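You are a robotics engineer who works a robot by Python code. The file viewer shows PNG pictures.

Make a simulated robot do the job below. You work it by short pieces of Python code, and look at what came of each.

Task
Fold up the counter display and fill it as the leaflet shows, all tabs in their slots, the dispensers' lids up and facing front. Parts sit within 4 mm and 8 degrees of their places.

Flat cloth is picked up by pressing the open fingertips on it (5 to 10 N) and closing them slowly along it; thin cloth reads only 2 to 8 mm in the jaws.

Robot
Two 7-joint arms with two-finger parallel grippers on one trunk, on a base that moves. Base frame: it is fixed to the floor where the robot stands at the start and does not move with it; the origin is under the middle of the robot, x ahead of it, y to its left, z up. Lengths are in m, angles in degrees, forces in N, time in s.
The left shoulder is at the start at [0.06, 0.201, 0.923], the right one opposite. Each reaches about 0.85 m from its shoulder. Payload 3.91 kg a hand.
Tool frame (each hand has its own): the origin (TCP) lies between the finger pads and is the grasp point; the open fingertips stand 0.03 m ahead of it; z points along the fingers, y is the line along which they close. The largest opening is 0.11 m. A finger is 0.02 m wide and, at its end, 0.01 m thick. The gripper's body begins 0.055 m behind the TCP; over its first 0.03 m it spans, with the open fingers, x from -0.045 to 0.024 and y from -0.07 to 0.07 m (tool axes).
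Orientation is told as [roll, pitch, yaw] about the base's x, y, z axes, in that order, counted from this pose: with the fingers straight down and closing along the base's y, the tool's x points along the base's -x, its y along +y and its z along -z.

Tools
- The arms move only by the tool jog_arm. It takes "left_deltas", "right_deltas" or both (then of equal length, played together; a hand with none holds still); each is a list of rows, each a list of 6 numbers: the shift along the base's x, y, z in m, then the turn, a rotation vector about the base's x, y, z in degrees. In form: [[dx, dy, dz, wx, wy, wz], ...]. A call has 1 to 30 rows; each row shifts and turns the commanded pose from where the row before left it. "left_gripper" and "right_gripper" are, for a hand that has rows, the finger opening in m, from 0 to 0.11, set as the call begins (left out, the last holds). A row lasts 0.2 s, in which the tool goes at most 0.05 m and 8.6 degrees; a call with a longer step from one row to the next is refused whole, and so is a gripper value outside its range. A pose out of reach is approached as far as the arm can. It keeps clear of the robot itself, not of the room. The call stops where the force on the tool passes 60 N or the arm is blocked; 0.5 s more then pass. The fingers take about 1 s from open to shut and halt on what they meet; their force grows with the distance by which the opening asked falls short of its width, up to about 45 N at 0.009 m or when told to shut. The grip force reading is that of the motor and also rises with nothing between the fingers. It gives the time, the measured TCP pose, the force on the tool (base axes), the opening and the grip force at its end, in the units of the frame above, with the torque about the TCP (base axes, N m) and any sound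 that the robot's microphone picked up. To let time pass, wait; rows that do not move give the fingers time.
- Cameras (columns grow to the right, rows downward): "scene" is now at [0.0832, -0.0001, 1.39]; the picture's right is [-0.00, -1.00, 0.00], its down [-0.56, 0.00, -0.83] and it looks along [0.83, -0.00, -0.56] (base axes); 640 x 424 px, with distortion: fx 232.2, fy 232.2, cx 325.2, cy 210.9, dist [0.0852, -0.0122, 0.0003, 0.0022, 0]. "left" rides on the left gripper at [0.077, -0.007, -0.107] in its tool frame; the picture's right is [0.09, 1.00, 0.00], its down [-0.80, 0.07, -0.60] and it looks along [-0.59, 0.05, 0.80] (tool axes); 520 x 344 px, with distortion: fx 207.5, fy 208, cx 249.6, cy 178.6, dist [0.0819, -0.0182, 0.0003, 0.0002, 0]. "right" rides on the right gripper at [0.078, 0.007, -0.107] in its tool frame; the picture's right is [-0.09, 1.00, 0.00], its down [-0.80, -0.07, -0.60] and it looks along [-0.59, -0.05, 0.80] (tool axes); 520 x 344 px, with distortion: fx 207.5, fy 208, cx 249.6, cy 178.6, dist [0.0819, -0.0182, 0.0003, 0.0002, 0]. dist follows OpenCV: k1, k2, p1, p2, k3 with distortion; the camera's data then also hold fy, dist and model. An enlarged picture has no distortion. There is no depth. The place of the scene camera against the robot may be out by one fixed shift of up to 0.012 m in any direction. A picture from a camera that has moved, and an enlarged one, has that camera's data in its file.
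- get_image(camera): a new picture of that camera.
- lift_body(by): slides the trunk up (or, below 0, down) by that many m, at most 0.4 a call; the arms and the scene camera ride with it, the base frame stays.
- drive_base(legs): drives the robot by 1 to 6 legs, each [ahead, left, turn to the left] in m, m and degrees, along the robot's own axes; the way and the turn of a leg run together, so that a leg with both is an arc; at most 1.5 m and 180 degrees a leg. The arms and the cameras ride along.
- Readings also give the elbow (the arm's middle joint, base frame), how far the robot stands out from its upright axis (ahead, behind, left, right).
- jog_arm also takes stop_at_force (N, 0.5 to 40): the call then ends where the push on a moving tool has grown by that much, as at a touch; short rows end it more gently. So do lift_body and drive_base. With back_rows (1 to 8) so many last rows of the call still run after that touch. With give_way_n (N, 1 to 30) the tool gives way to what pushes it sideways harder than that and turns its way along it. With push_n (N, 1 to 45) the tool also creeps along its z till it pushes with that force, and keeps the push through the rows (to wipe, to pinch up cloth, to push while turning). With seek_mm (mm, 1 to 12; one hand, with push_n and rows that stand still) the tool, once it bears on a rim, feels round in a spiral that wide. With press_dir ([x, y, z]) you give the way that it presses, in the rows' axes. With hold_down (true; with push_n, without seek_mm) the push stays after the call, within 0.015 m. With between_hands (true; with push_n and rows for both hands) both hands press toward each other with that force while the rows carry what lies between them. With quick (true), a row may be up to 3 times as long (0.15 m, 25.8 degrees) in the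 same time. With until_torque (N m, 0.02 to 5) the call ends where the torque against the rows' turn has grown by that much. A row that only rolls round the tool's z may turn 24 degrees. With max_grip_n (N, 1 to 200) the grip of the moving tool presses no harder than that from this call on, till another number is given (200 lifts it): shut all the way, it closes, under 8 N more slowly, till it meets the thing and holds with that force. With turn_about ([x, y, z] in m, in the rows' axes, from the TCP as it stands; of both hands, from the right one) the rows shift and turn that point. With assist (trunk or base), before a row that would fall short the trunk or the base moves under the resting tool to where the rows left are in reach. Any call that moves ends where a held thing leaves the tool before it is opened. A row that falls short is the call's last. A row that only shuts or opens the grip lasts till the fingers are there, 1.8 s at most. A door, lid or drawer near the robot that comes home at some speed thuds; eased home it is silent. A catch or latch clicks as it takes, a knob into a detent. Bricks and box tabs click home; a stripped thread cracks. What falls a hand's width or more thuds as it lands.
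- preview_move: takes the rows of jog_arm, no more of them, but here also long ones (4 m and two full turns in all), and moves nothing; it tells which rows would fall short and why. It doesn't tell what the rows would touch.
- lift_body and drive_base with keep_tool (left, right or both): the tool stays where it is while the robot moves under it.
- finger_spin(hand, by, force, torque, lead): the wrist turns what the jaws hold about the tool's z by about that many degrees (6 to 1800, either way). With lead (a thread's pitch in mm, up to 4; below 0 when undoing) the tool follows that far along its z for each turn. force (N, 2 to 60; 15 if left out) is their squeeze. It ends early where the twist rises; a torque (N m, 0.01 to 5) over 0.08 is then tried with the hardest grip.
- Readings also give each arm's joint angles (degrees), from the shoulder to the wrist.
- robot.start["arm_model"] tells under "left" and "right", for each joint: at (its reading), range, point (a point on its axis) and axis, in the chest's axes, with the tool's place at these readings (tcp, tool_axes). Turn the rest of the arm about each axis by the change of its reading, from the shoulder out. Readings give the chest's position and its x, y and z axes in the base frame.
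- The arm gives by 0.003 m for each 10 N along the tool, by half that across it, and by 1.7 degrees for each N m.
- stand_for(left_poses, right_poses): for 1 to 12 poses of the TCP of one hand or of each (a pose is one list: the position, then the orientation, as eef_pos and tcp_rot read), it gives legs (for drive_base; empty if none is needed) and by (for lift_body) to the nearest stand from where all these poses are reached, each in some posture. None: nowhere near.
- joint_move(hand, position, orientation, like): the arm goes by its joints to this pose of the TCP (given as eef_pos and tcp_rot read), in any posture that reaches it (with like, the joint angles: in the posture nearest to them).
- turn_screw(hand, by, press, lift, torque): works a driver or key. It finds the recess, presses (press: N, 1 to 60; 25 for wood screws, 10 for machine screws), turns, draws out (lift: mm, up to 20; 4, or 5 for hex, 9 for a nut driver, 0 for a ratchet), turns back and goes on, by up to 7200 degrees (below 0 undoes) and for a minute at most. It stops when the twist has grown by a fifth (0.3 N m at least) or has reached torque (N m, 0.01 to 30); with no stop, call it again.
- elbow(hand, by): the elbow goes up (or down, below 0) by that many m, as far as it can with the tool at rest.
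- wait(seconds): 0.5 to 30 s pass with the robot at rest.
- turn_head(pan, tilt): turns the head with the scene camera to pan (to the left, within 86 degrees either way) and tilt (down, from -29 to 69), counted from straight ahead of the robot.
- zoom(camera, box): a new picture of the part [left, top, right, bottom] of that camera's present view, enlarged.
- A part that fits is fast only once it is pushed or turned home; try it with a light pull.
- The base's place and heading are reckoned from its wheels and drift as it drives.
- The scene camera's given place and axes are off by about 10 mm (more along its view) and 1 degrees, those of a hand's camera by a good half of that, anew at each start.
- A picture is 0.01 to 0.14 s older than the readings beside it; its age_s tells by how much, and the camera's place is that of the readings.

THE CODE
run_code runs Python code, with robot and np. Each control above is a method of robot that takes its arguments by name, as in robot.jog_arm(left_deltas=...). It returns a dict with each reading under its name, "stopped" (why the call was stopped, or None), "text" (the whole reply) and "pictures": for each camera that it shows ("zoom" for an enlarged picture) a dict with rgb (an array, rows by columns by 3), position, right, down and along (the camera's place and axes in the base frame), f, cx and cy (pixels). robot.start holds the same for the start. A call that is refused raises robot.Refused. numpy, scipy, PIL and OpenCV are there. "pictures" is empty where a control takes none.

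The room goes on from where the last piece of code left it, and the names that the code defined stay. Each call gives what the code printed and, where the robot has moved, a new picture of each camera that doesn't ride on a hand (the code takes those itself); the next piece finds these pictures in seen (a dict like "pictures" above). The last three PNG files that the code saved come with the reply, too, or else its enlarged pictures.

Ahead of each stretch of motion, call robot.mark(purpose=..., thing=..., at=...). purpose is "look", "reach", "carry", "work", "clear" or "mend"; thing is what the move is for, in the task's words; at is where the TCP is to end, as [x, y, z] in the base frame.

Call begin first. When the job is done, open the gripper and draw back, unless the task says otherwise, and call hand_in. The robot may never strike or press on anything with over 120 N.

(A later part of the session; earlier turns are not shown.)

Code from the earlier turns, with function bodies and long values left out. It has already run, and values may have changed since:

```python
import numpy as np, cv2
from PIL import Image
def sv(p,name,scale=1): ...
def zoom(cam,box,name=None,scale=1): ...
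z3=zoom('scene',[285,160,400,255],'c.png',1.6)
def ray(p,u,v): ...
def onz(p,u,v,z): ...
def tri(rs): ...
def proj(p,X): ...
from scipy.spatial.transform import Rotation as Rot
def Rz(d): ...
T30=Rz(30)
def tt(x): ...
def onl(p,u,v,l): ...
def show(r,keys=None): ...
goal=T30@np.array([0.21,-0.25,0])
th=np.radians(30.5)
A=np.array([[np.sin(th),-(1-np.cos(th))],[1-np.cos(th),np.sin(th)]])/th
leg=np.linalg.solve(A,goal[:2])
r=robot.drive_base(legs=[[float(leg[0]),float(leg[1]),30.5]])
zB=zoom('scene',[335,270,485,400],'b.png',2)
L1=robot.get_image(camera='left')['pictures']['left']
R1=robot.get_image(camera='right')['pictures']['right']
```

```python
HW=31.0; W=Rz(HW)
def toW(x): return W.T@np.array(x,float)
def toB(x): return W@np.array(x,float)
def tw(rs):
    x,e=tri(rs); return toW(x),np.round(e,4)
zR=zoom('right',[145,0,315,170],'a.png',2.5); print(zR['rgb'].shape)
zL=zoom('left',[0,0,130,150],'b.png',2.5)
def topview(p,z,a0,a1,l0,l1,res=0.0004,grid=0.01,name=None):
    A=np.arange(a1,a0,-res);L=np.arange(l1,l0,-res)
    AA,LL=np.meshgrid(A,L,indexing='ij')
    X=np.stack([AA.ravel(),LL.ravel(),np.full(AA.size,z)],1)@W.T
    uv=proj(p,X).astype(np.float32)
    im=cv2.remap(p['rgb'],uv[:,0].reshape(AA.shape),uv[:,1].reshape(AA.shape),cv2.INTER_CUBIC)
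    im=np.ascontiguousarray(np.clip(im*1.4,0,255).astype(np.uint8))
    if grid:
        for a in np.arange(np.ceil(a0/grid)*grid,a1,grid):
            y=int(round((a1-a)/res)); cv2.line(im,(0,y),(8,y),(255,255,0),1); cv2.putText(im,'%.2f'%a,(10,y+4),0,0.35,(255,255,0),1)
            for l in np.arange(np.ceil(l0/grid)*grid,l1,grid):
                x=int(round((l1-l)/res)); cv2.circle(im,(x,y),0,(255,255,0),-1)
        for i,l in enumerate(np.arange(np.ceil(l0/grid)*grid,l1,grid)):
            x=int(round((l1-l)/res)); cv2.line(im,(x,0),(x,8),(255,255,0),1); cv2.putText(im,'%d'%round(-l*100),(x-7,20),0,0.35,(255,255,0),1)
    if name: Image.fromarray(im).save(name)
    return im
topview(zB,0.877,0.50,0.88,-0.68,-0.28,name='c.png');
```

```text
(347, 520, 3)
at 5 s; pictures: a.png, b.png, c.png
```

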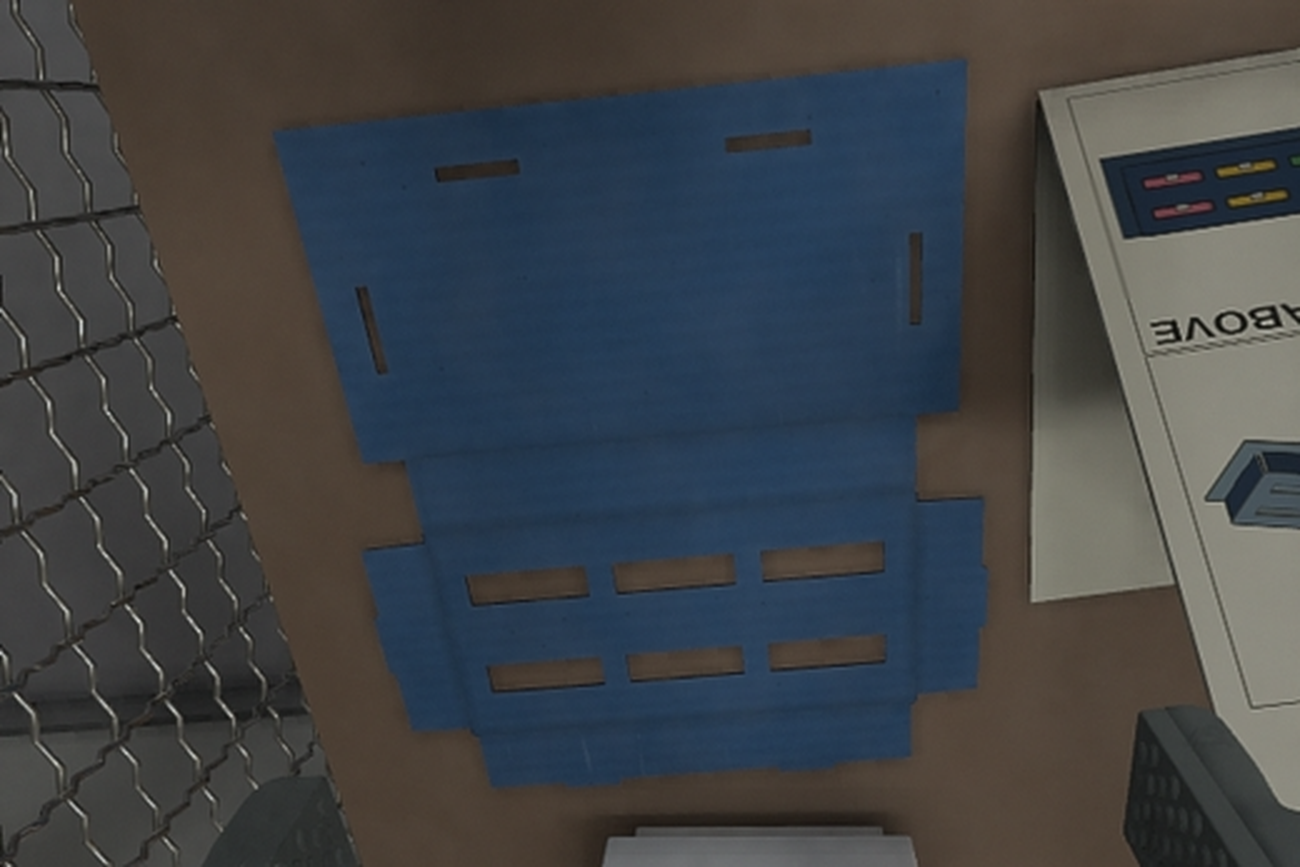

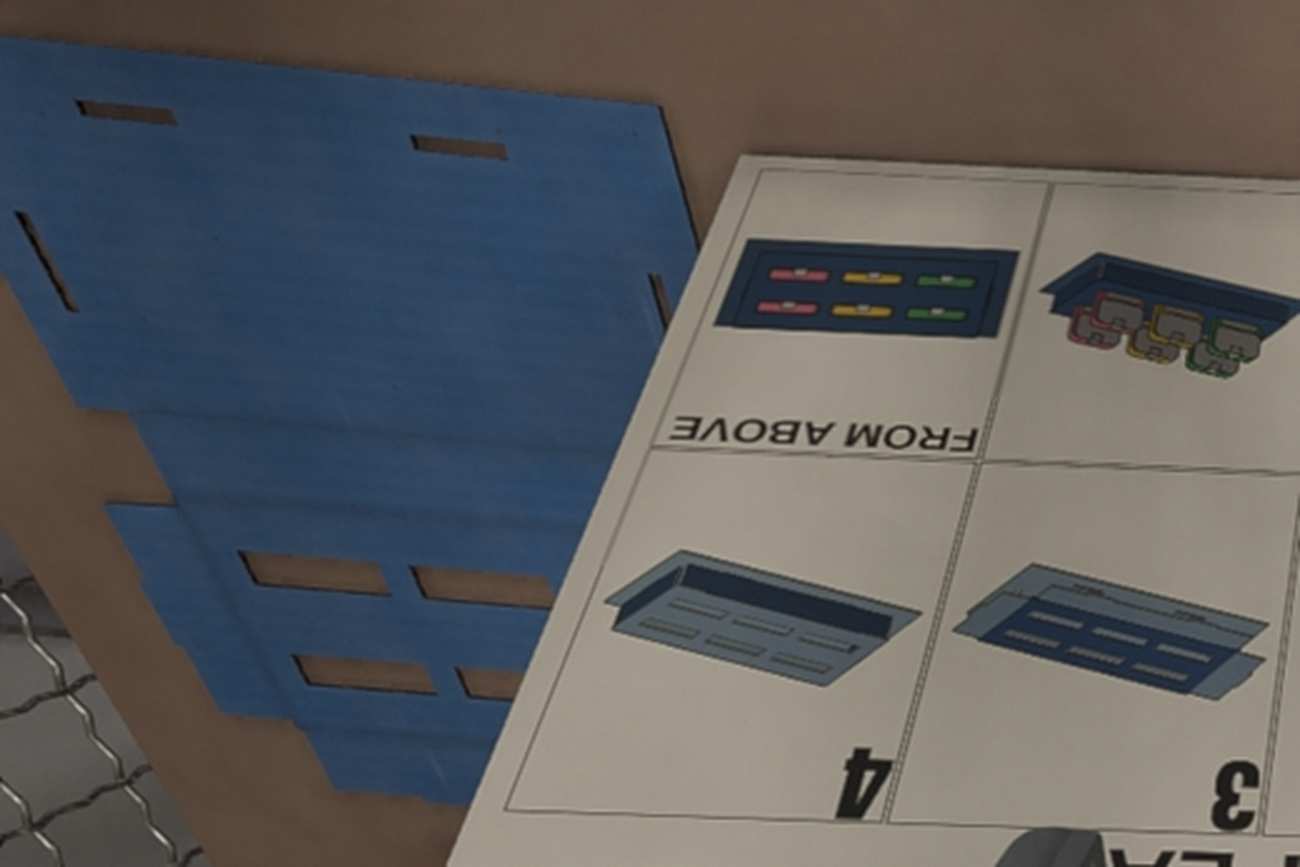

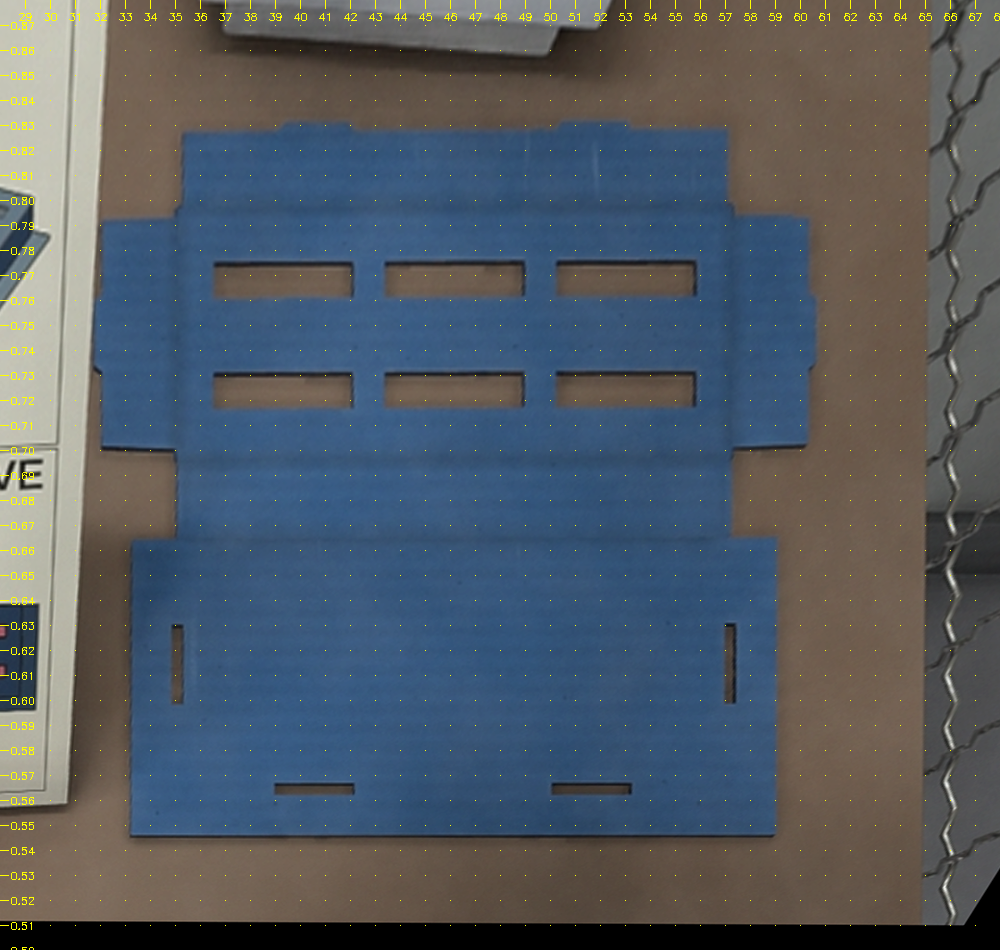

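```python
from scipy.optimize import least_squares
from scipy.ndimage import map_coordinates, gaussian_filter
P0=dict(a0=0.665,l0=-0.461,z0=0.877,yaw=0.,BD=0.119,BW=0.258,WH=0.032,DW=0.222,DD=0.100,FH=0.030,FW=0.218,SD=0.092,HWd=0.056,HD=0.0145,h1=0.027,h2=0.072,hp=0.0685,sf=0.1005,sl=0.0555,SL=0.032,SW=0.005,ss=0.1105,sa=0.05,t1=0.,t2=0.,t3=0.,t4=0.,t5=0.)
TH=0.002
def Ry_(d): # fold about l axis: +a goes up
    c,s=np.cos(np.radians(d)),np.sin(np.radians(d)); return np.array([[c,0,-s],[0,1,0],[s,0,c]])
def Rx_(d): return Rot.from_euler('x',d,degrees=True).as_matrix()
def frames(P):
    Rb=Rz(P['yaw']); ob=np.array([P['a0'],P['l0'],P['z0']-TH/2])
    Rw=Rb@Ry_(P['t1']); od=ob+Rw@[P['WH'],0,0]; Rd=Rw@Ry_(P['t2'])
    of=od+Rd@[P['DD'],0,0]; Rf=Rd@Ry_(P['t3'])
    oL=od+Rd@[P['DD']/2,P['DW']/2,0]; RL=Rd@Rx_(P['t4'])
    oR=od+Rd@[P['DD']/2,-P['DW']/2,0]; RR=Rd@Rx_(-P['t5'])
    return dict(base=(ob,Rb),wall=(ob,Rw),deck=(od,Rd),front=(of,Rf),L=(oL,RL),R=(oR,RR))
def rect(x0,x1,y0,y1): return [((x0,y0),(x1,y0)),((x1,y0),(x1,y1)),((x1,y1),(x0,y1)),((x0,y1),(x0,y0))]
def edges2d(P):
    E={}
    b=P['BW']/2;d=P['DW']/2
    E['base']=[((-P['BD'],-b),(-P['BD'],b)),((-P['BD'],b),(0,b)),((-P['BD'],-b),(0,-b)),((0,b),(0,d)),((0,-b),(0,-d))]
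    for s in(1,-1):
        E['base']+=rect(-P['sf']-P['SW']/2,-P['sf']+P['SW']/2,s*P['sl']-P['SL']/2,s*P['sl']+P['SL']/2)
        E['base']+=rect(-P['sa']-P['SL']/2,-P['sa']+P['SL']/2,s*P['ss']-P['SW']/2,s*P['ss']+P['SW']/2)
    E['wall']=[((0,d),(P['WH'],d)),((0,-d),(P['WH'],-d))]
    E['deck']=[]
    for h in(P['h1'],P['h2']):
        for k in(-1,0,1): E['deck']+=rect(h-P['HD']/2,h+P['HD']/2,k*P['hp']-P['HWd']/2,k*P['hp']+P['HWd']/2)
    f=P['FW']/2;H=P['FH'];s=P['SD']/2
    E['front']=[((0,f),(H,f)),((0,-f),(H,-f)),((H,f),(H,.074)),((H,-f),(H,-.074)),((H,.037),(H,-.037))]
    for n,g in(('L',1),('R',-1)):
        E[n]=[((s,0),(s,g*H)),((-s,0),(-s,g*H)),((s,g*H),(.018,g*H)),((-s,g*H),(-.018,g*H))]
    return E
def edges3d(P,side=1):
    F=frames(P);out=[]
    for n,es in edges2d(P).items():
        o,R=F[n]; sd=side[n] if isinstance(side,dict) else side
        for p,q in es: out.append([o+R@[p[0],p[1],sd*TH/2],o+R@[q[0],q[1],sd*TH/2]])
    return np.array(out)@W.T
def corr(p,c):
    # c: shift (cam axes, m), rotation (cam axes, deg)
    M=np.stack([p['right'],p['down'],p['along']],1); U,_,Vt=np.linalg.svd(M); M=U@Vt
    q=dict(p); q['position']=np.array(p['position'])+M@np.array(c[:3]); M2=M@Rot.from_rotvec(np.array(c[3:6]),degrees=True).as_matrix()
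    q['right'],q['down'],q['along']=M2.T; return q
def blue(p):
    im=p['rgb'].astype(float); return gaussian_filter(im[...,2]-im[...,0],0.6)
def measure(p,E,rng,B=None):
    B=blue(p) if B is None else B; out=[]
    s=np.arange(-rng-3,rng+3.01,0.25)
    for i,(A_,B_) in enumerate(E):
        if min((A_-p['position'])@p['along'],(B_-p['position'])@p['along'])<0.02: continue
        uv=proj(p,[A_,B_]); Ln=np.linalg.norm(uv[1]-uv[0])
        if Ln<7: continue
        ts=np.linspace(3/Ln,1-3/Ln,int(min(max(Ln/7,1),25))+1)
        U=proj(p,A_+ts[:,None]*(B_-A_)); t=(uv[1]-uv[0])/Ln; n=np.array([-t[1],t[0]])
        for tt_,u in zip(ts,U):
            if not(8<u[0]<B.shape[1]-8 and 8<u[1]<B.shape[0]-8): continue
            q=u+s[:,None]*n; v=map_coordinates(B,[q[:,1],q[:,0]],order=1)
            g=np.abs(v[8:]-v[:-8]); sm=s[4:-4]; k=np.argmax(g*np.exp(-(sm/rng)**2*0.7)*(np.abs(sm)<=rng))
            if g[k]<18: continue
            j=slice(max(k-6,0),k+7); w=g[j]**2; s0=(w*sm[j]).sum()/w.sum()
            out.append([i,tt_,*(u+s0*n),*n])
    return np.array(out).reshape(-1,6)
def eres(p,E,m):
    if len(m)==0: return np.zeros(0)
    i=m[:,0].astype(int); X=E[i,0]+m[:,1:2]*(E[i,1]-E[i,0])
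    return ((proj(p,X)-m[:,2:4])*m[:,4:6]).sum(1)
def draw(p,E,name,scale=2,col=(255,255,0)):
    im=cv2.resize(np.clip(p['rgb']*1.3,0,255).astype(np.uint8),None,fx=scale,fy=scale,interpolation=cv2.INTER_CUBIC)
    for A_,B_ in E:
        X=A_+np.linspace(0,1,8)[:,None]*(B_-A_)
        if ((X-p['position'])@p['along']).min()<0.01: continue
        uv=(proj(p,X)+.5)*scale-.5
        if np.abs(uv).max()>1e4: continue
        cv2.polylines(im,[np.round(uv*16).astype(np.int32)],False,col,1,cv2.LINE_AA,4)
    if name: Image.fromarray(im).save(name)
    return im
views=[('scene',zB),('scene',zoom('scene',[345,278,450,335])),('scene',zoom('scene',[350,320,475,395])),('right',zR),('right',zoom('right',[170,90,260,160])),('right',zoom('right',[220,85,305,160])),('left',zL),('left',zoom('left',[0,75,85,145])),('s0',z3)]
# rough start from hand-picked corners
def corner(P):
    F=frames(P);o,R=F['base'];b=P['BW']/2
    o2,R2=F['front']
    return np.array([o+R@[-P['BD'],b,.001],o+R@[-P['BD'],-b,.001],o+R@[0,-b,.001],o+R@[0,b,.001],o2+R2@[P['FH'],-P['FW']/2,.001]])@W.T
hand={'right':(zR,2.5,{0:(967,59),1:(275,131),2:(364,463),3:(959,410),4:(493,787)}),'left':(zL,2.5,{0:(657,105),2:(77,406),4:(333,789)}),'s0':(z3,1.6,{0:(409,621),2:(689,337),4:(498,227)})}
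C={'scene':np.zeros(6)}
for k,(p,s,d) in hand.items():
    f=lambda c:np.r_[(proj(corr(p,c),corner(P0)[list(d)])-(np.array(list(d.values()))+.5)/s+.5).ravel(),c[:3]/.006,c[3:]/.6]
    o=least_squares(f,np.zeros(6));C[k]=o.x;print(k,o.x,o.fun.round(1))
keys=list(P0);cams=list(C)
sig={'scene':(.010,1.),'right':(.004,.4),'left':(.004,.4),'s0':(.02,1.5)}
x=np.r_[[P0[k] for k in keys],np.concatenate([C[c] for c in cams])]
def unpack(x): return dict(zip(keys,x)),{c:x[len(keys)+6*i:len(keys)+6*i+6] for i,c in enumerate(cams)}
Bs=[blue(p) for _,p in views]
for rng in(5,4,2.5,2):
    P,C=unpack(x);E=edges3d(P)
    M=[measure(corr(p,C[c]),E,rng,B) for (c,p),B in zip(views,Bs)]
    def f(x):
        P,C=unpack(x);E=edges3d(P)
        return np.r_[np.concatenate([eres(corr(p,C[c]),E,m) for (c,p),m in zip(views,M)]),np.concatenate([np.r_[C[c][:3]/sig[c][0],C[c][3:]/sig[c][1]] for c in cams])]
    o=least_squares(f,x,loss='soft_l1',f_scale=0.7,x_scale='jac',max_nfev=15);x=o.x;print(rng,np.median(np.abs(o.fun)),len(o.fun))
P,C=unpack(x);print({k:round(float(v),4) for k,v in P.items()});print(C)
E=edges3d(P)
draw(corr(views[1][1],C['scene']),E,'a.png');draw(corr(views[4][1],C['right']),E,'b.png');draw(corr(views[7][1],C['left']),E,'c.png');
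```

```text
right [-0.0004  0.0048  0.005   0.1323  0.2807 -0.2642] [ 0.3 -0.  -0.8  0.5  0.5  0.4  0.2  0.1 -0.2 -1.2 -0.1  0.8  0.8  0.2
  0.5 -0.4]
left [ 0.001   0.0018  0.0028 -0.3902  0.1371 -0.0398] [ 0.1 -0.1  0.1  0.3 -0.2 -0.2  0.2  0.3  0.5 -0.7  0.2 -0.1]
s0 [-0.0022  0.0015  0.0015  0.0586 -0.3125  0.0247] [ 0.1  0.1 -0.6 -0.   0.5 -0.1 -0.4  0.3  0.3  0.1 -0.5  0. ]
5 0.10449572085598638 2541
4 0.1019884396053581 2546
2.5 0.0978937348996355 2541
2 0.0859947809640761 2541
{'a0': 0.6575, 'l0': -0.4599, 'z0': 0.8789, 'yaw': -0.4563, 'BD': 0.1183, 'BW': 0.2566, 'WH': 0.0316, 'DW': 0.2204, 'DD': 0.1009, 'FH': 0.0301, 'FW': 0.2164, 'SD': 0.0915, 'HWd': 0.0557, 'HD': 0.0144, 'h1': 0.0275, 'h2': 0.0716, 'hp': 0.0681, 'sf': 0.0999, 'sl': 0.0551, 'SL': 0.0318, 'SW': 0.0046, 'ss': 0.1098, 'sa': 0.0502, 't1': 0.0043, 't2': 0.0178, 't3': -0.1173, 't4': 0.5554, 't5': 0.2481}
{'scene': array([ 0.0044,  0.0003, -0.0047, -0.0828, -0.1048,  0.6524]), 'right': array([ 0.0019,  0.0017,  0.0046,  0.5375, -0.0268,  0.0124]), 'left': array([-0.0006, -0.0014, -0.0023, -0.6142,  0.1028,  0.4728]), 's0': array([ 0.0022,  0.0001, -0.004 , -0.1456, -0.3256,  0.5591])}
at 5 s; pictures: a.png, b.png, c.png
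```

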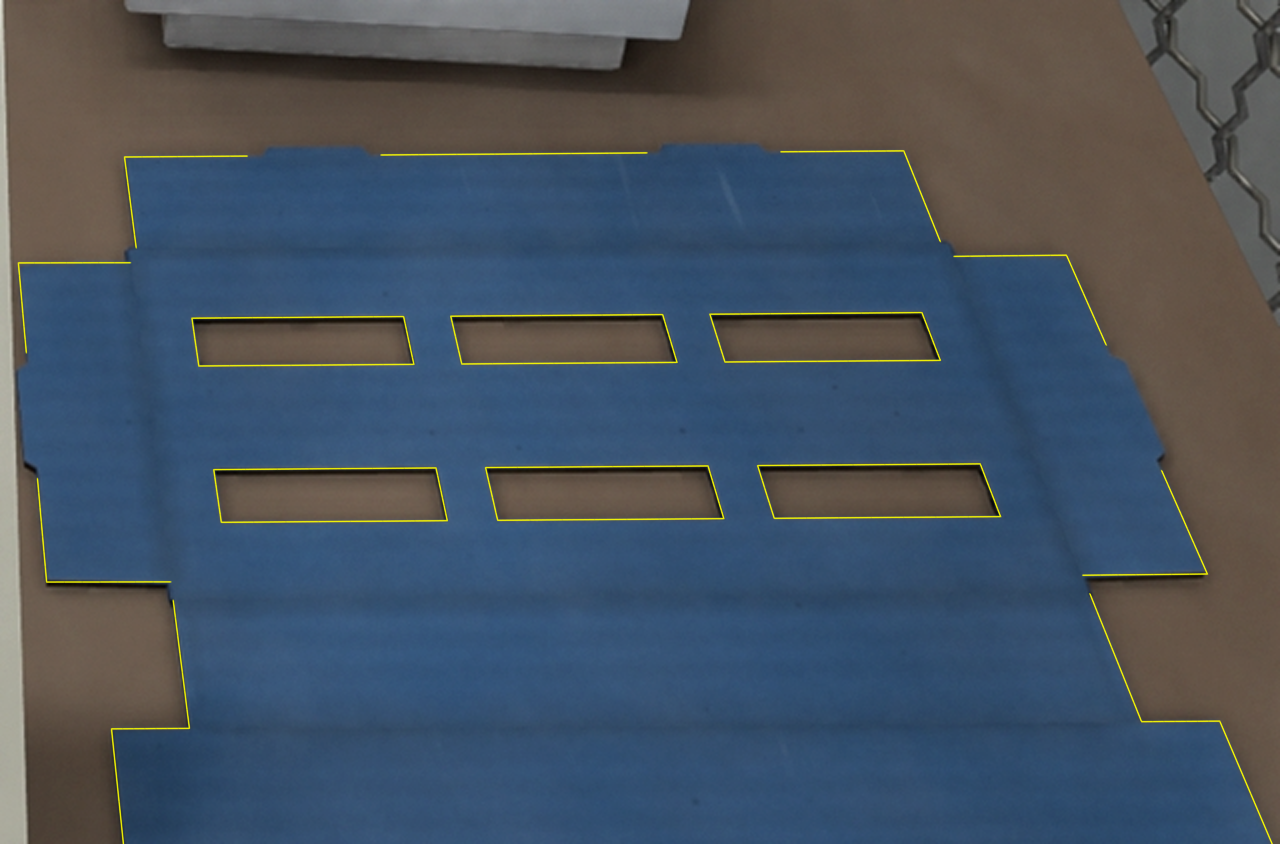

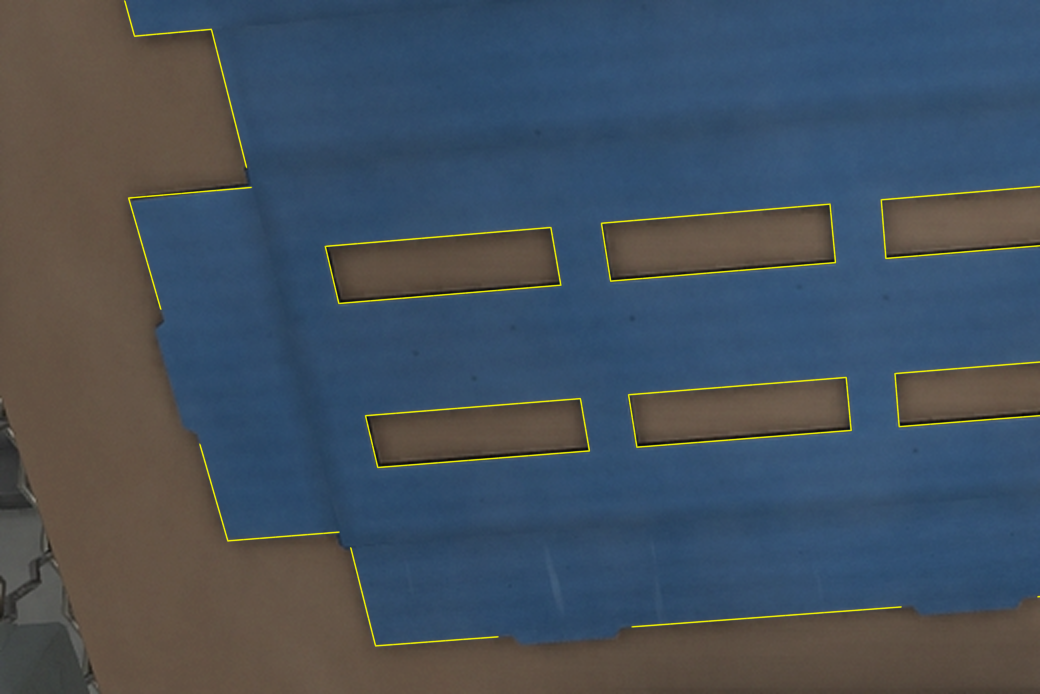

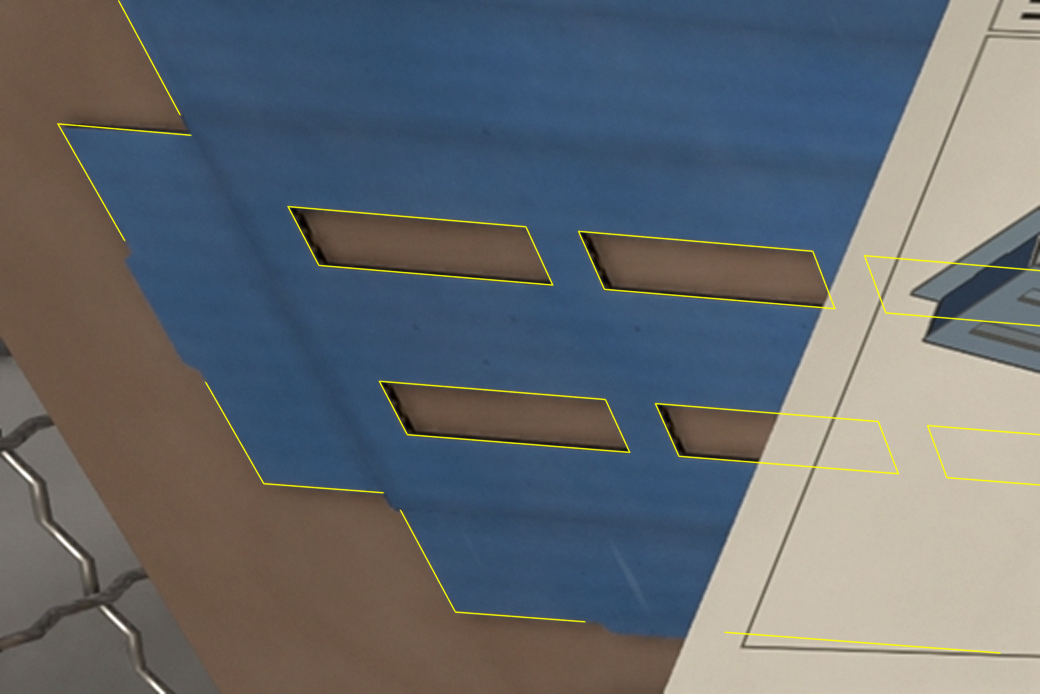

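```python
def svb(p,name,scale=2,g=1.6):
    im=cv2.resize(np.clip(p['rgb']*g,0,255).astype(np.uint8),None,fx=scale,fy=scale,interpolation=cv2.INTER_CUBIC); Image.fromarray(im).save(name)
f1=zoom('scene',[365,190,475,255]);svb(f1,'a.png')
f2=zoom('right',[300,130,400,225]);svb(f2,'b.png')
f3=zoom('scene',[110,185,240,255]);svb(f3,'c.png')
```

```text
at 5 s; pictures: a.png, b.png, c.png
```

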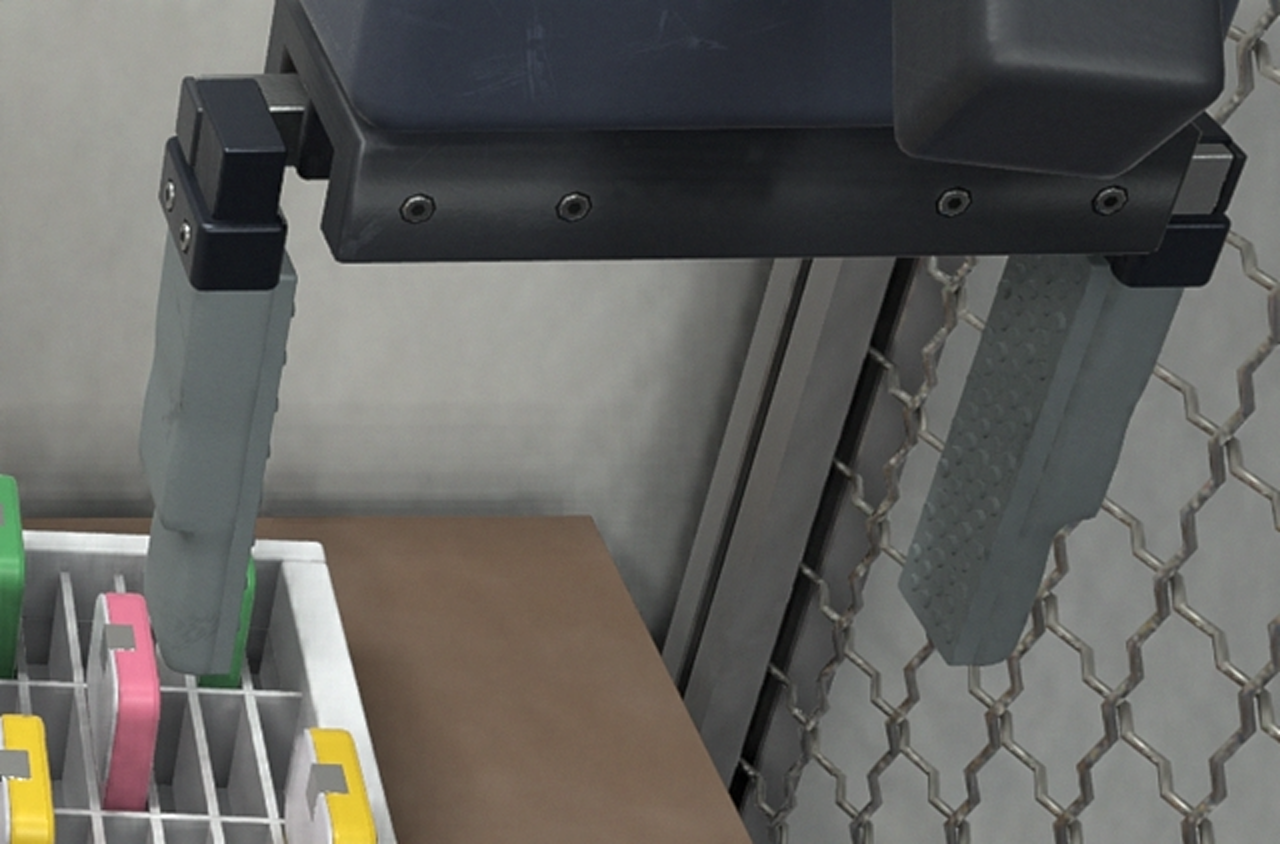

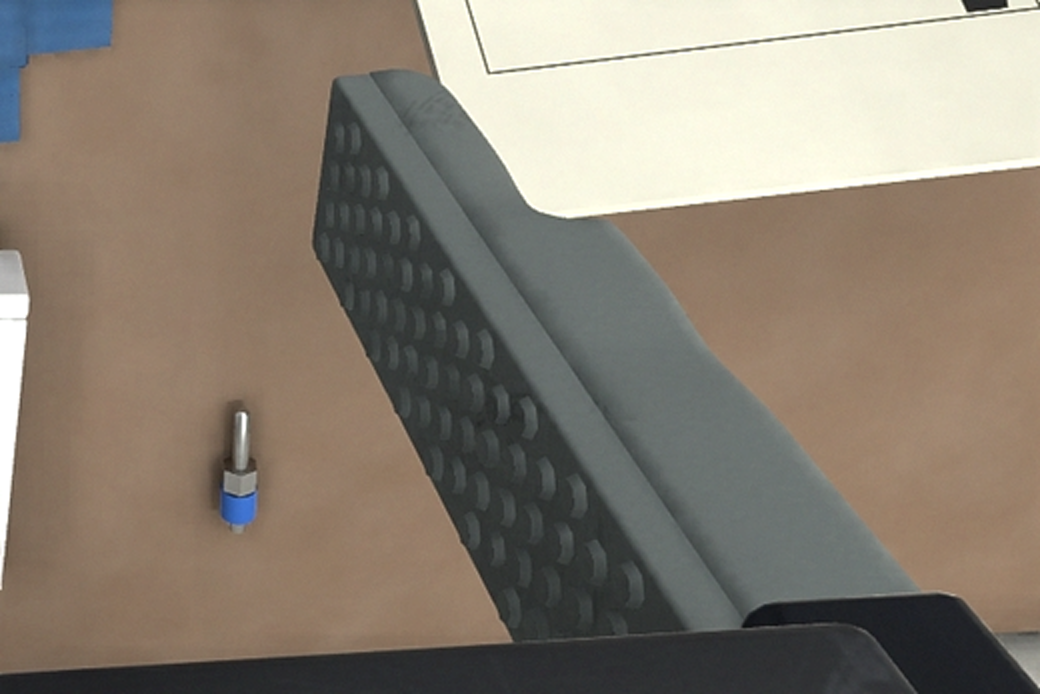

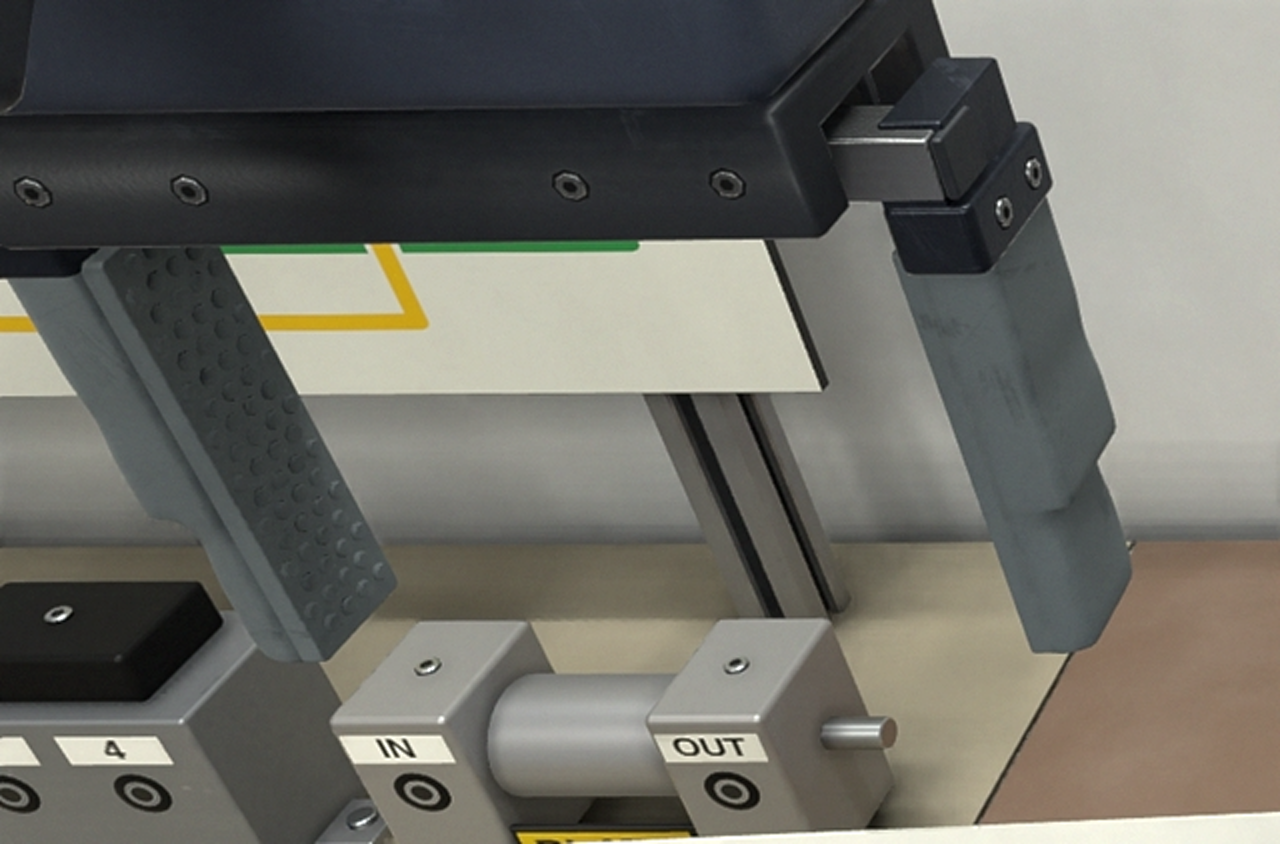

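```python
AM=robot.start['arm_model']
ST=r if 'left_eef_pos' in r else None
print(ST is not None)
R0T=np.diag([-1.,1,-1])
def rot_of(rpy): return Rot.from_euler('xyz',rpy,degrees=True).as_matrix()@R0T
def rpy_of(R): return Rot.from_matrix(R@R0T).as_euler('xyz',degrees=True)
def pose(h,s=None):
    s=s or ST; return toW(s[h+'_eef_pos']),W.T@rot_of(s[h+'_tcp_rot'])
def ori(yaw=0,pitch=0,az=0):
    # spin about the vertical by yaw, then lean the fingers by pitch toward azimuth az (work frame)
    return Rz(az)@Ry_(pitch)@Rz(-az)@Rz(yaw)@R0T
def fk(h,q):
    m=AM[h];R=np.eye(3);t=np.zeros(3);pts=[];ax=[]
    for i in range(7):
        p=np.array(m['point'][i]);a=np.array(m['axis'][i]);a=a/np.linalg.norm(a)
        pts.append(R@p+t);ax.append(R@a)
        Ri=Rot.from_rotvec(a*np.radians(q[i]-m['at'][i])).as_matrix()
        t=t+R@(p-Ri@p);R=R@Ri
    return R@np.array(m['tcp'])+t,R@np.array(m['tool_axes']).T,np.array(pts),np.array(ax)
def chest(s=None):
    s=s or ST; return toW(s['chest position']),W.T@np.array(s['chest axes']).T
c,Rc=chest();print(c)
for h in('left','right'):
    p,R,pts,_=fk(h,ST[h+'_joint angles']);print(h,c+Rc@p,pose(h)[0],c+Rc@pts[1],c+Rc@pts[3],toW(ST[h+'_elbow']))
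def rows_between(p0,R0_,p1,R1_,n):
    dp=toB(np.array(p1)-p0)/n; w=toB(Rot.from_matrix(R1_@R0_.T).as_rotvec(degrees=True))/n
    return [[*map(float,dp),*map(float,w)] for _ in range(n)]
def prev(h,wps):
    p,R=pose(h);rows=[]
    for p1,R1_ in wps: rows+=rows_between(p,R,p1,R1_,1);p,R=np.array(p1,float),R1_
    o=robot.preview_move(**{h+'_deltas':rows});print(o['text']);return o
ZT=0.877
def forkpose(th,l=-0.53,eng=0.075):
    R=ori(90,th-90);d=np.array([np.cos(np.radians(th)),0,np.sin(np.radians(th))])
    return np.array([0.6575,l,ZT+0.033])+d*(eng+0.03),R
o=prev('right',[([0.80,-0.46,ZT+0.03],ori(90)),([0.68,-0.46,ZT+0.19],ori(90))]+[forkpose(t,-0.46) for t in(90,110,120,130,140,150)])
print(o.keys())
o=prev('left',[([0.55,-0.38,ZT+0.03],ori(0,45,0))])
o=prev('left',[([0.55,-0.38,ZT+0.03],ori(-45,45,-45))])
```

```text
True
[ 0.2089 -0.2479  1.0724]
left [ 0.5861 -0.0149  1.3171] [ 0.5881 -0.0157  1.3161] [ 0.2679 -0.0467  1.0726] [0.3116 0.0557 1.3918] [0.3117 0.0569 1.3926]
right [ 0.6185 -0.4177  1.2791] [ 0.6207 -0.4189  1.2798] [ 0.2672 -0.4495  1.0726] [ 0.3461 -0.5361  1.3897] [ 0.3442 -0.5359  1.3891]
right hand would fall short: row 8 (row 8: joint 4 at its end (1 is at the shoulder); short by 0.02 m and 10.0 degrees; the last pose is in reach with the trunk moved by -0.15 m; with assist the robot looks for a place from which the rows are in reach)
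dict_keys(['stopped', 'text', 'right hand would fall short', 'pictures'])
every row is in reach
every row is in reach
at 5 s; pictures: scene
```

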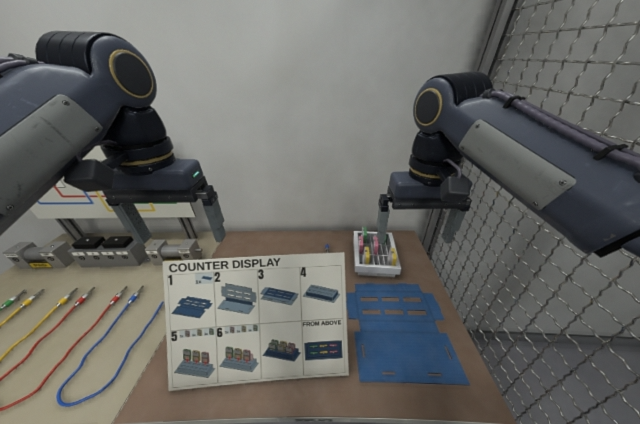

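```python
from scipy.spatial.transform import Slerp, RotationSpline
from scipy.interpolate import CubicSpline, PchipInterpolator
LOG=[]
def brief(r):
    global ST
    ST=r;LOG.append(r)
    print('t',r['time_s'],'stopped:',r['stopped'])
    for h in('left','right'):
        p,R=pose(h,r)
        print(' ',h,p.round(4),'rpyW',rpy_of(R).round(1),'F',toW(r[h+'_force']).round(1),'T',toW(r[h+'_wrist_torque']).round(2),'w',r[h+'_gripper_width'],r[h+'_gripper_force'],'elb',toW(r[h+'_elbow']).round(3),'q',np.round(r[h+'_joint angles']))
    known=('time_s','left_','right_','trunk','robot x','stands','chest','head pan')
    for ln in r['text'].split('\n'):
        if not ln.startswith(known) or 'mean' in ln: print('  >',ln)
def path(p0,R0_,wps,n,ease=True,ts=None):
    Ps=np.array([p0]+[w[0] for w in wps],float);Rs=Rot.from_matrix([R0_]+[w[1] for w in wps])
    if ts is None:
        d=np.maximum(np.linalg.norm(np.diff(Ps,axis=0),axis=1)/0.05,np.degrees((Rs[1:]*Rs[:-1].inv()).magnitude())/8.6)+1e-6
        ts=np.r_[0,np.cumsum(d)]/d.sum()
    u=np.linspace(0,1,n+1)
    if ease:
        v=np.clip(np.minimum((np.arange(n)+.5),(n-np.arange(n)-.5))/max(n*0.25,1),0,1);u=np.r_[0,np.cumsum(v)]/v.sum()
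    u=np.clip(u,0,ts[-1])
    return list(zip(PchipInterpolator(ts,Ps)(u),Slerp(ts,Rs)(u).as_matrix()))
def to_rows(ps): return [rows_between(*a,*b,1)[0] for a,b in zip(ps[:-1],ps[1:])]
def okrows(rows,v,w):
    a=np.array(rows);return np.linalg.norm(a[:,:3],axis=1).max()<=v and np.linalg.norm(a[:,3:],axis=1).max()<=w
def go(left=None,right=None,v=0.04,w=8.0,nmin=2,dry=False,hold=0,**kw):
    hs={h:x for h,x in(('left',left),('right',right)) if x is not None}
    for n in range(nmin,31):
        ps={h:path(*pose(h),x,n) for h,x in hs.items()};rows={h:to_rows(p) for h,p in ps.items()}
        if all(okrows(x,v,w) for x in rows.values()): break
    a={h+'_deltas':x+[[0.]*6]*hold for h,x in rows.items()}
    if dry: print(n,robot.preview_move(**a)['text']);return ps
    r=robot.jog_arm(**a,**kw);brief(r);return r
def simik(h,ps,q=None,s=None):
    c,Rc=chest(s);q=np.array(ST[h+'_joint angles'] if q is None else q,float);lo,hi=np.array(AM[h]['range']).T;out=[]
    for p,R in ps:
        for _ in range(20):
            t,Rt,pts,ax=fk(h,q);e=np.r_[Rc.T@(p-c)-t,0.3*Rot.from_matrix(Rc.T@R@Rt.T).as_rotvec()]
            J=np.r_[np.cross(ax,t-pts).T,0.3*ax.T]
            q=np.clip(q+np.degrees(J.T@np.linalg.solve(J@J.T+1e-4*np.eye(6),e))*0.7,lo,hi)
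        out.append((q.copy(),c+Rc@pts[3],c+Rc@pts[5],np.linalg.norm(e)))
    return out
def tcp_for(pt,R,loc): return np.array(pt,float)-R@np.array(loc,float)
def mark(purpose,thing,p): robot.mark(purpose=purpose,thing=thing,at=[float(v) for v in toB(p)])
RLh=ori(-30,45,-30); pLh=tcp_for([0.588,-0.385,ZT+0.002],RLh,[0.01,0,0.03])
RRe=ori(90,-2,0); print(RRe); pRe=tcp_for([0.826,-0.46,ZT],RRe,[0,-0.055,0.03]); print(pLh,pRe)
wl=[(pLh+[-0.03,0.02,0.12],ori(-24,36,-30))];wr=[(pRe+[-0.03,0,0.14],ori(68,-1,0))]
ps=go(left=wl+[(pLh,RLh)],right=wr+[(pRe,RRe)],dry=True)
for h in ps:
    for o in simik(h,ps[h])[::4]: print(h,o[0].round(),o[1].round(3),o[2].round(3),round(o[3],4))
mark('reach','counter display',wr[0][0])
r=go(left=wl,right=wr,left_gripper=0.05)
L2=robot.get_image(camera='left')['pictures']['left'];sv(L2,'a.png',2)
R2=robot.get_image(camera='right')['pictures']['right'];sv(R2,'b.png',2)
```

```text
[[-0.     -0.9994 -0.0349]
 [-1.      0.      0.    ]
 [ 0.      0.0349 -0.9994]]
[ 0.5758 -0.3779  0.9073] [ 0.7721 -0.46    0.9089]
23 every row is in reach
left [-17.   8.   5.  64. -21. 115.  14.] [0.314 0.055 1.392] [ 0.589 -0.016  1.521] 0.0
left [-21.   6.   9.  74. -20. 107.  22.] [0.299 0.057 1.393] [ 0.564 -0.066  1.501] 0.0
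left [-31.   7.  16.  92. -21.  84.  39.] [0.302 0.05  1.395] [ 0.511 -0.179  1.428] 0.0
left [-38.  15.  19. 107. -33.  58.  55.] [0.338 0.013 1.398] [ 0.471 -0.26   1.326] 0.0
left [-49.  28.  10. 119. -64.  34.  84.] [ 0.373 -0.059  1.394] [ 0.444 -0.297  1.205] 0.0
left [ -53.   47.    1.  122. -120.   31.  136.] [ 0.416 -0.156  1.356] [ 0.446 -0.306  1.084] 0.0
right [-19.  15.   9.  66. -21. 108.  23.] [ 0.348 -0.536  1.389] [ 0.621 -0.419  1.485] 0.0
right [-17.  16.   9.  66. -21. 106.  14.] [ 0.358 -0.536  1.387] [ 0.638 -0.427  1.47 ] 0.0
right [-10.  20.  10.  69. -22.  97. -10.] [ 0.384 -0.54   1.377] [ 0.678 -0.445  1.415] 0.0
right [ -3.  27.  12.  74. -24.  86. -32.] [ 0.418 -0.546  1.359] [ 0.716 -0.457  1.335] 0.0
right [  3.  36.  14.  76. -29.  75. -52.] [ 0.464 -0.553  1.328] [ 0.749 -0.46   1.243] 0.0
right [  7.  47.  14.  76. -34.  65. -66.] [ 0.512 -0.557  1.279] [ 0.774 -0.46   1.14 ] 0.0
t 9.0 stopped: None
  left [ 0.5449 -0.3588  1.0284] rpyW [ -4.3 -35.9 -22.6] F [ 0.1  0.3 -0.3] T [-0.02 -0.03  0.05] w 0.0494 0.0 elb [ 0.374 -0.064  1.393] q [-50.  29.  10. 120. -68.  33.  88.]
  right [ 0.7399 -0.4596  1.0503] rpyW [ 1.1  0.4 68.1] F [-0.3  0.2 -0.5] T [-0.02  0.02  0.02] w 0.1102 0.0 elb [ 0.456 -0.551  1.338] q [  1.  34.  12.  77. -27.  76. -50.]
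  > left joints allow a turn about the tool's z of: [260.0, -160.0]
  > right joints allow a turn about the tool's z of: [260.0, -130.0]
at 9 s; pictures: scene, a.png, b.png
```

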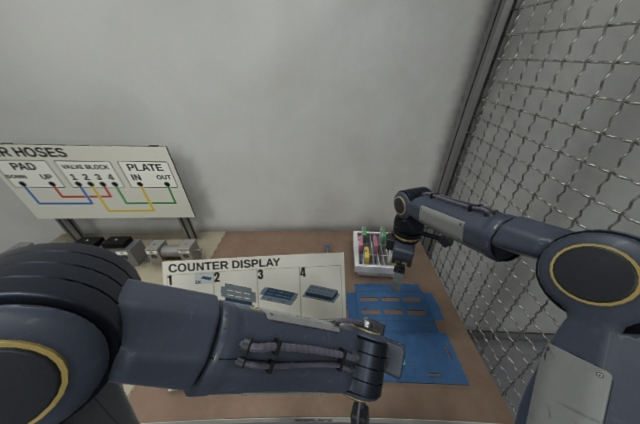

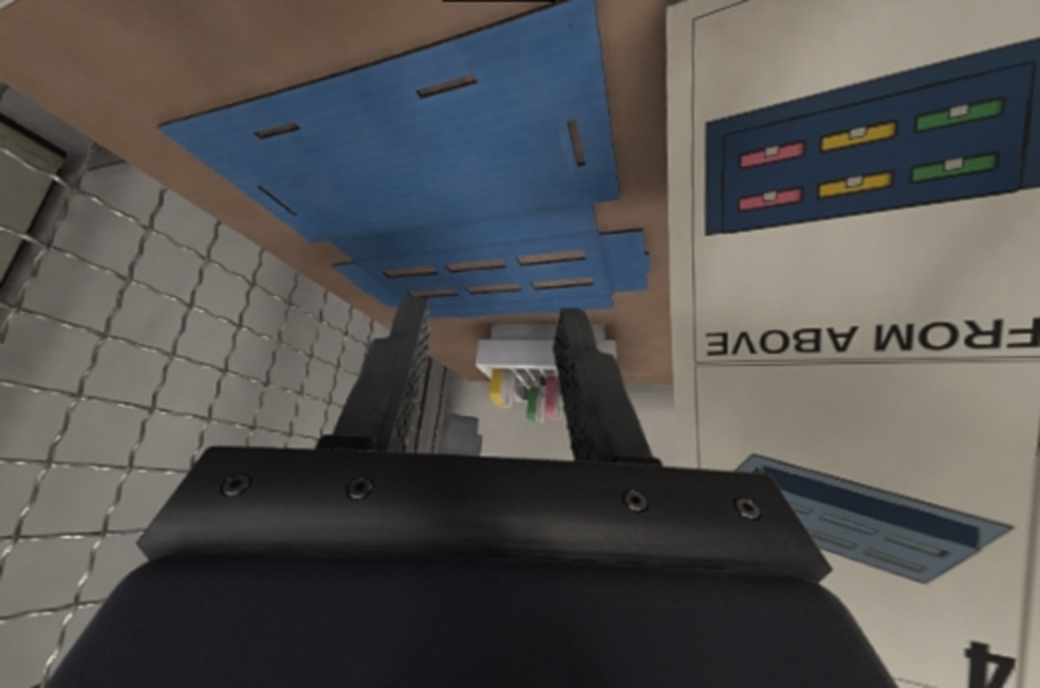

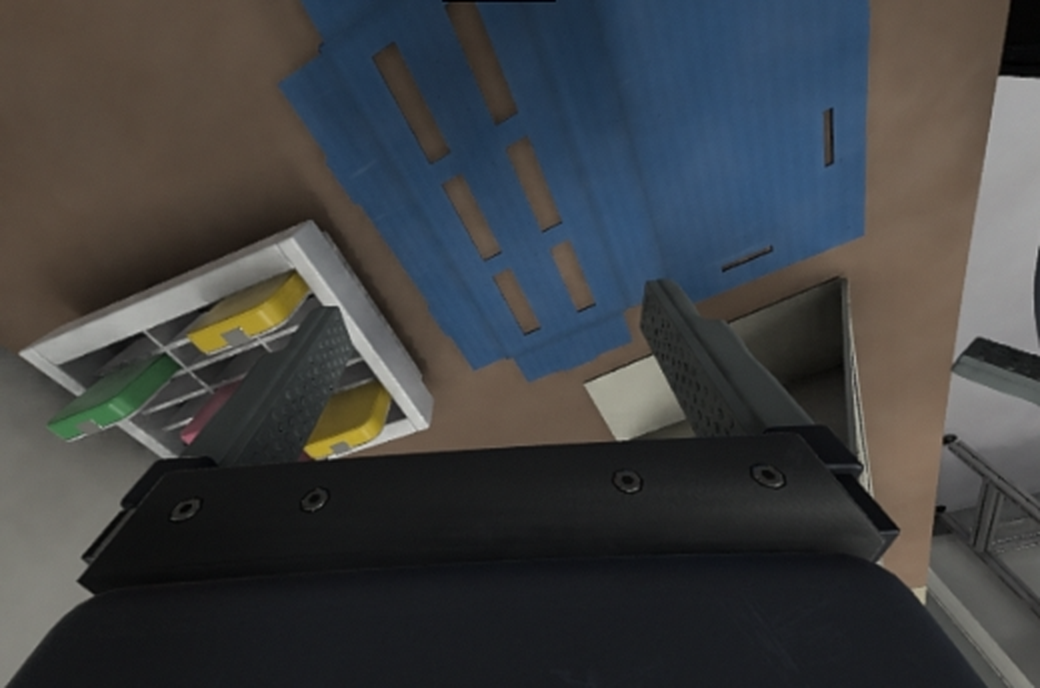

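```python
def snap(cam,box=None):
    p=robot.get_image(camera=cam)['pictures'][cam] if box is None else zoom(cam,box)
    p['cam']=cam;p['st']=ST;return p
def cc(p): return corr(p,C[p['cam']])
views+=[('right',snap('right',[130,0,330,130])),('right',snap('right',[200,90,360,200])),('right',snap('right',[300,10,450,160])),('left',snap('left',[70,0,330,170])),('left',snap('left',[155,85,335,170])),('right',R2),('left',L2)]
def bundle(free,rngs=(6,4,2.5),extra=None):
    global P,C
    Bs=[blue(p) for _,p in views]
    x=np.r_[[P[k] for k in free],np.concatenate([C[c] for c in cams])]
    def un(x): return {**P,**dict(zip(free,x))},{c:x[len(free)+6*i:len(free)+6*i+6] for i,c in enumerate(cams)}
    for rng in rngs:
        Pp,Cc=un(x);E=edges3d(Pp)
        M=[measure(corr(p,Cc[c]),E,rng,B) for (c,p),B in zip(views,Bs)]
        def f(x):
            Pp,Cc=un(x);E=edges3d(Pp)
            return np.r_[0.3*np.concatenate([eres(corr(p,Cc[c]),E,m) for (c,p),m in zip(views,M)]),np.concatenate([np.r_[Cc[c][:3]/sig[c][0],Cc[c][3:]/sig[c][1]] for c in cams]),extra(Pp,Cc) if extra else []]
        o=least_squares(f,x,loss='soft_l1',f_scale=0.7,x_scale='jac',max_nfev=12);x=o.x
    P,C=un(x);E=edges3d(P)
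    print([round(float(np.median(np.abs(eres(corr(p,C[c]),E,m)))),2) for (c,p),m in zip(views,M)])
    print({k:round(float(P[k]),4) for k in free});print(C)
for k in('t1','t2','t3','t4','t5'): P[k]=0.
FREE=[k for k in keys if not k.startswith('t')]
bundle(FREE)
g1=snap('right',[120,140,220,225]);g2=snap('right',[300,130,400,225])
for g in(g1,g2):
    p,R=pose('right');
    print([(proj(cc(g),toB(p+R@[x_,y_,.03]))[0]*2+.5).round() for y_ in(-.0551,.0551) for x_ in(.01,-.01)])
svb(g1,'a.png');svb(g2,'b.png')
g3=snap('right',[0,95,230,245]);svb(g3,'c.png',2.5,1.2)
g4=snap('left',[230,150,320,215])
```

```text
[0.1, 0.13, 0.16, 0.11, 0.1, 0.09, 0.29, 0.29, 0.07, 0.1, 0.12, 0.1, 0.84, 1.44, 0.16, 0.56]
{'a0': 0.6491, 'l0': -0.4582, 'z0': 0.8903, 'yaw': -1.3502, 'BD': 0.1181, 'BW': 0.256, 'WH': 0.0318, 'DW': 0.2198, 'DD': 0.1002, 'FH': 0.0302, 'FW': 0.216, 'SD': 0.0913, 'HWd': 0.0555, 'HD': 0.0143, 'h1': 0.0271, 'h2': 0.0711, 'hp': 0.0679, 'sf': 0.0997, 'sl': 0.0548, 'SL': 0.0316, 'SW': 0.0045, 'ss': 0.1094, 'sa': 0.0501}
{'scene': array([-0.0026, -0.0054, -0.0135, -0.0906,  0.6448,  1.1417]), 'right': array([ 0.0047,  0.0008, -0.0081,  0.4769, -0.5673,  0.7037]), 'left': array([ 0.    ,  0.002 , -0.0153, -1.0358, -0.1823,  1.4219]), 's0': array([-0.0059, -0.0044, -0.0132, -0.0927,  0.4161,  1.0449])}
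[array([535.,  91.]), array([598., 265.]), array([1715.,  -23.]), array([1698.,  166.])]
[array([-761.,  154.]), array([-705.,  309.]), array([299.,  51.]), array([283., 220.])]
at 9 s; pictures: a.png, b.png, c.png
```

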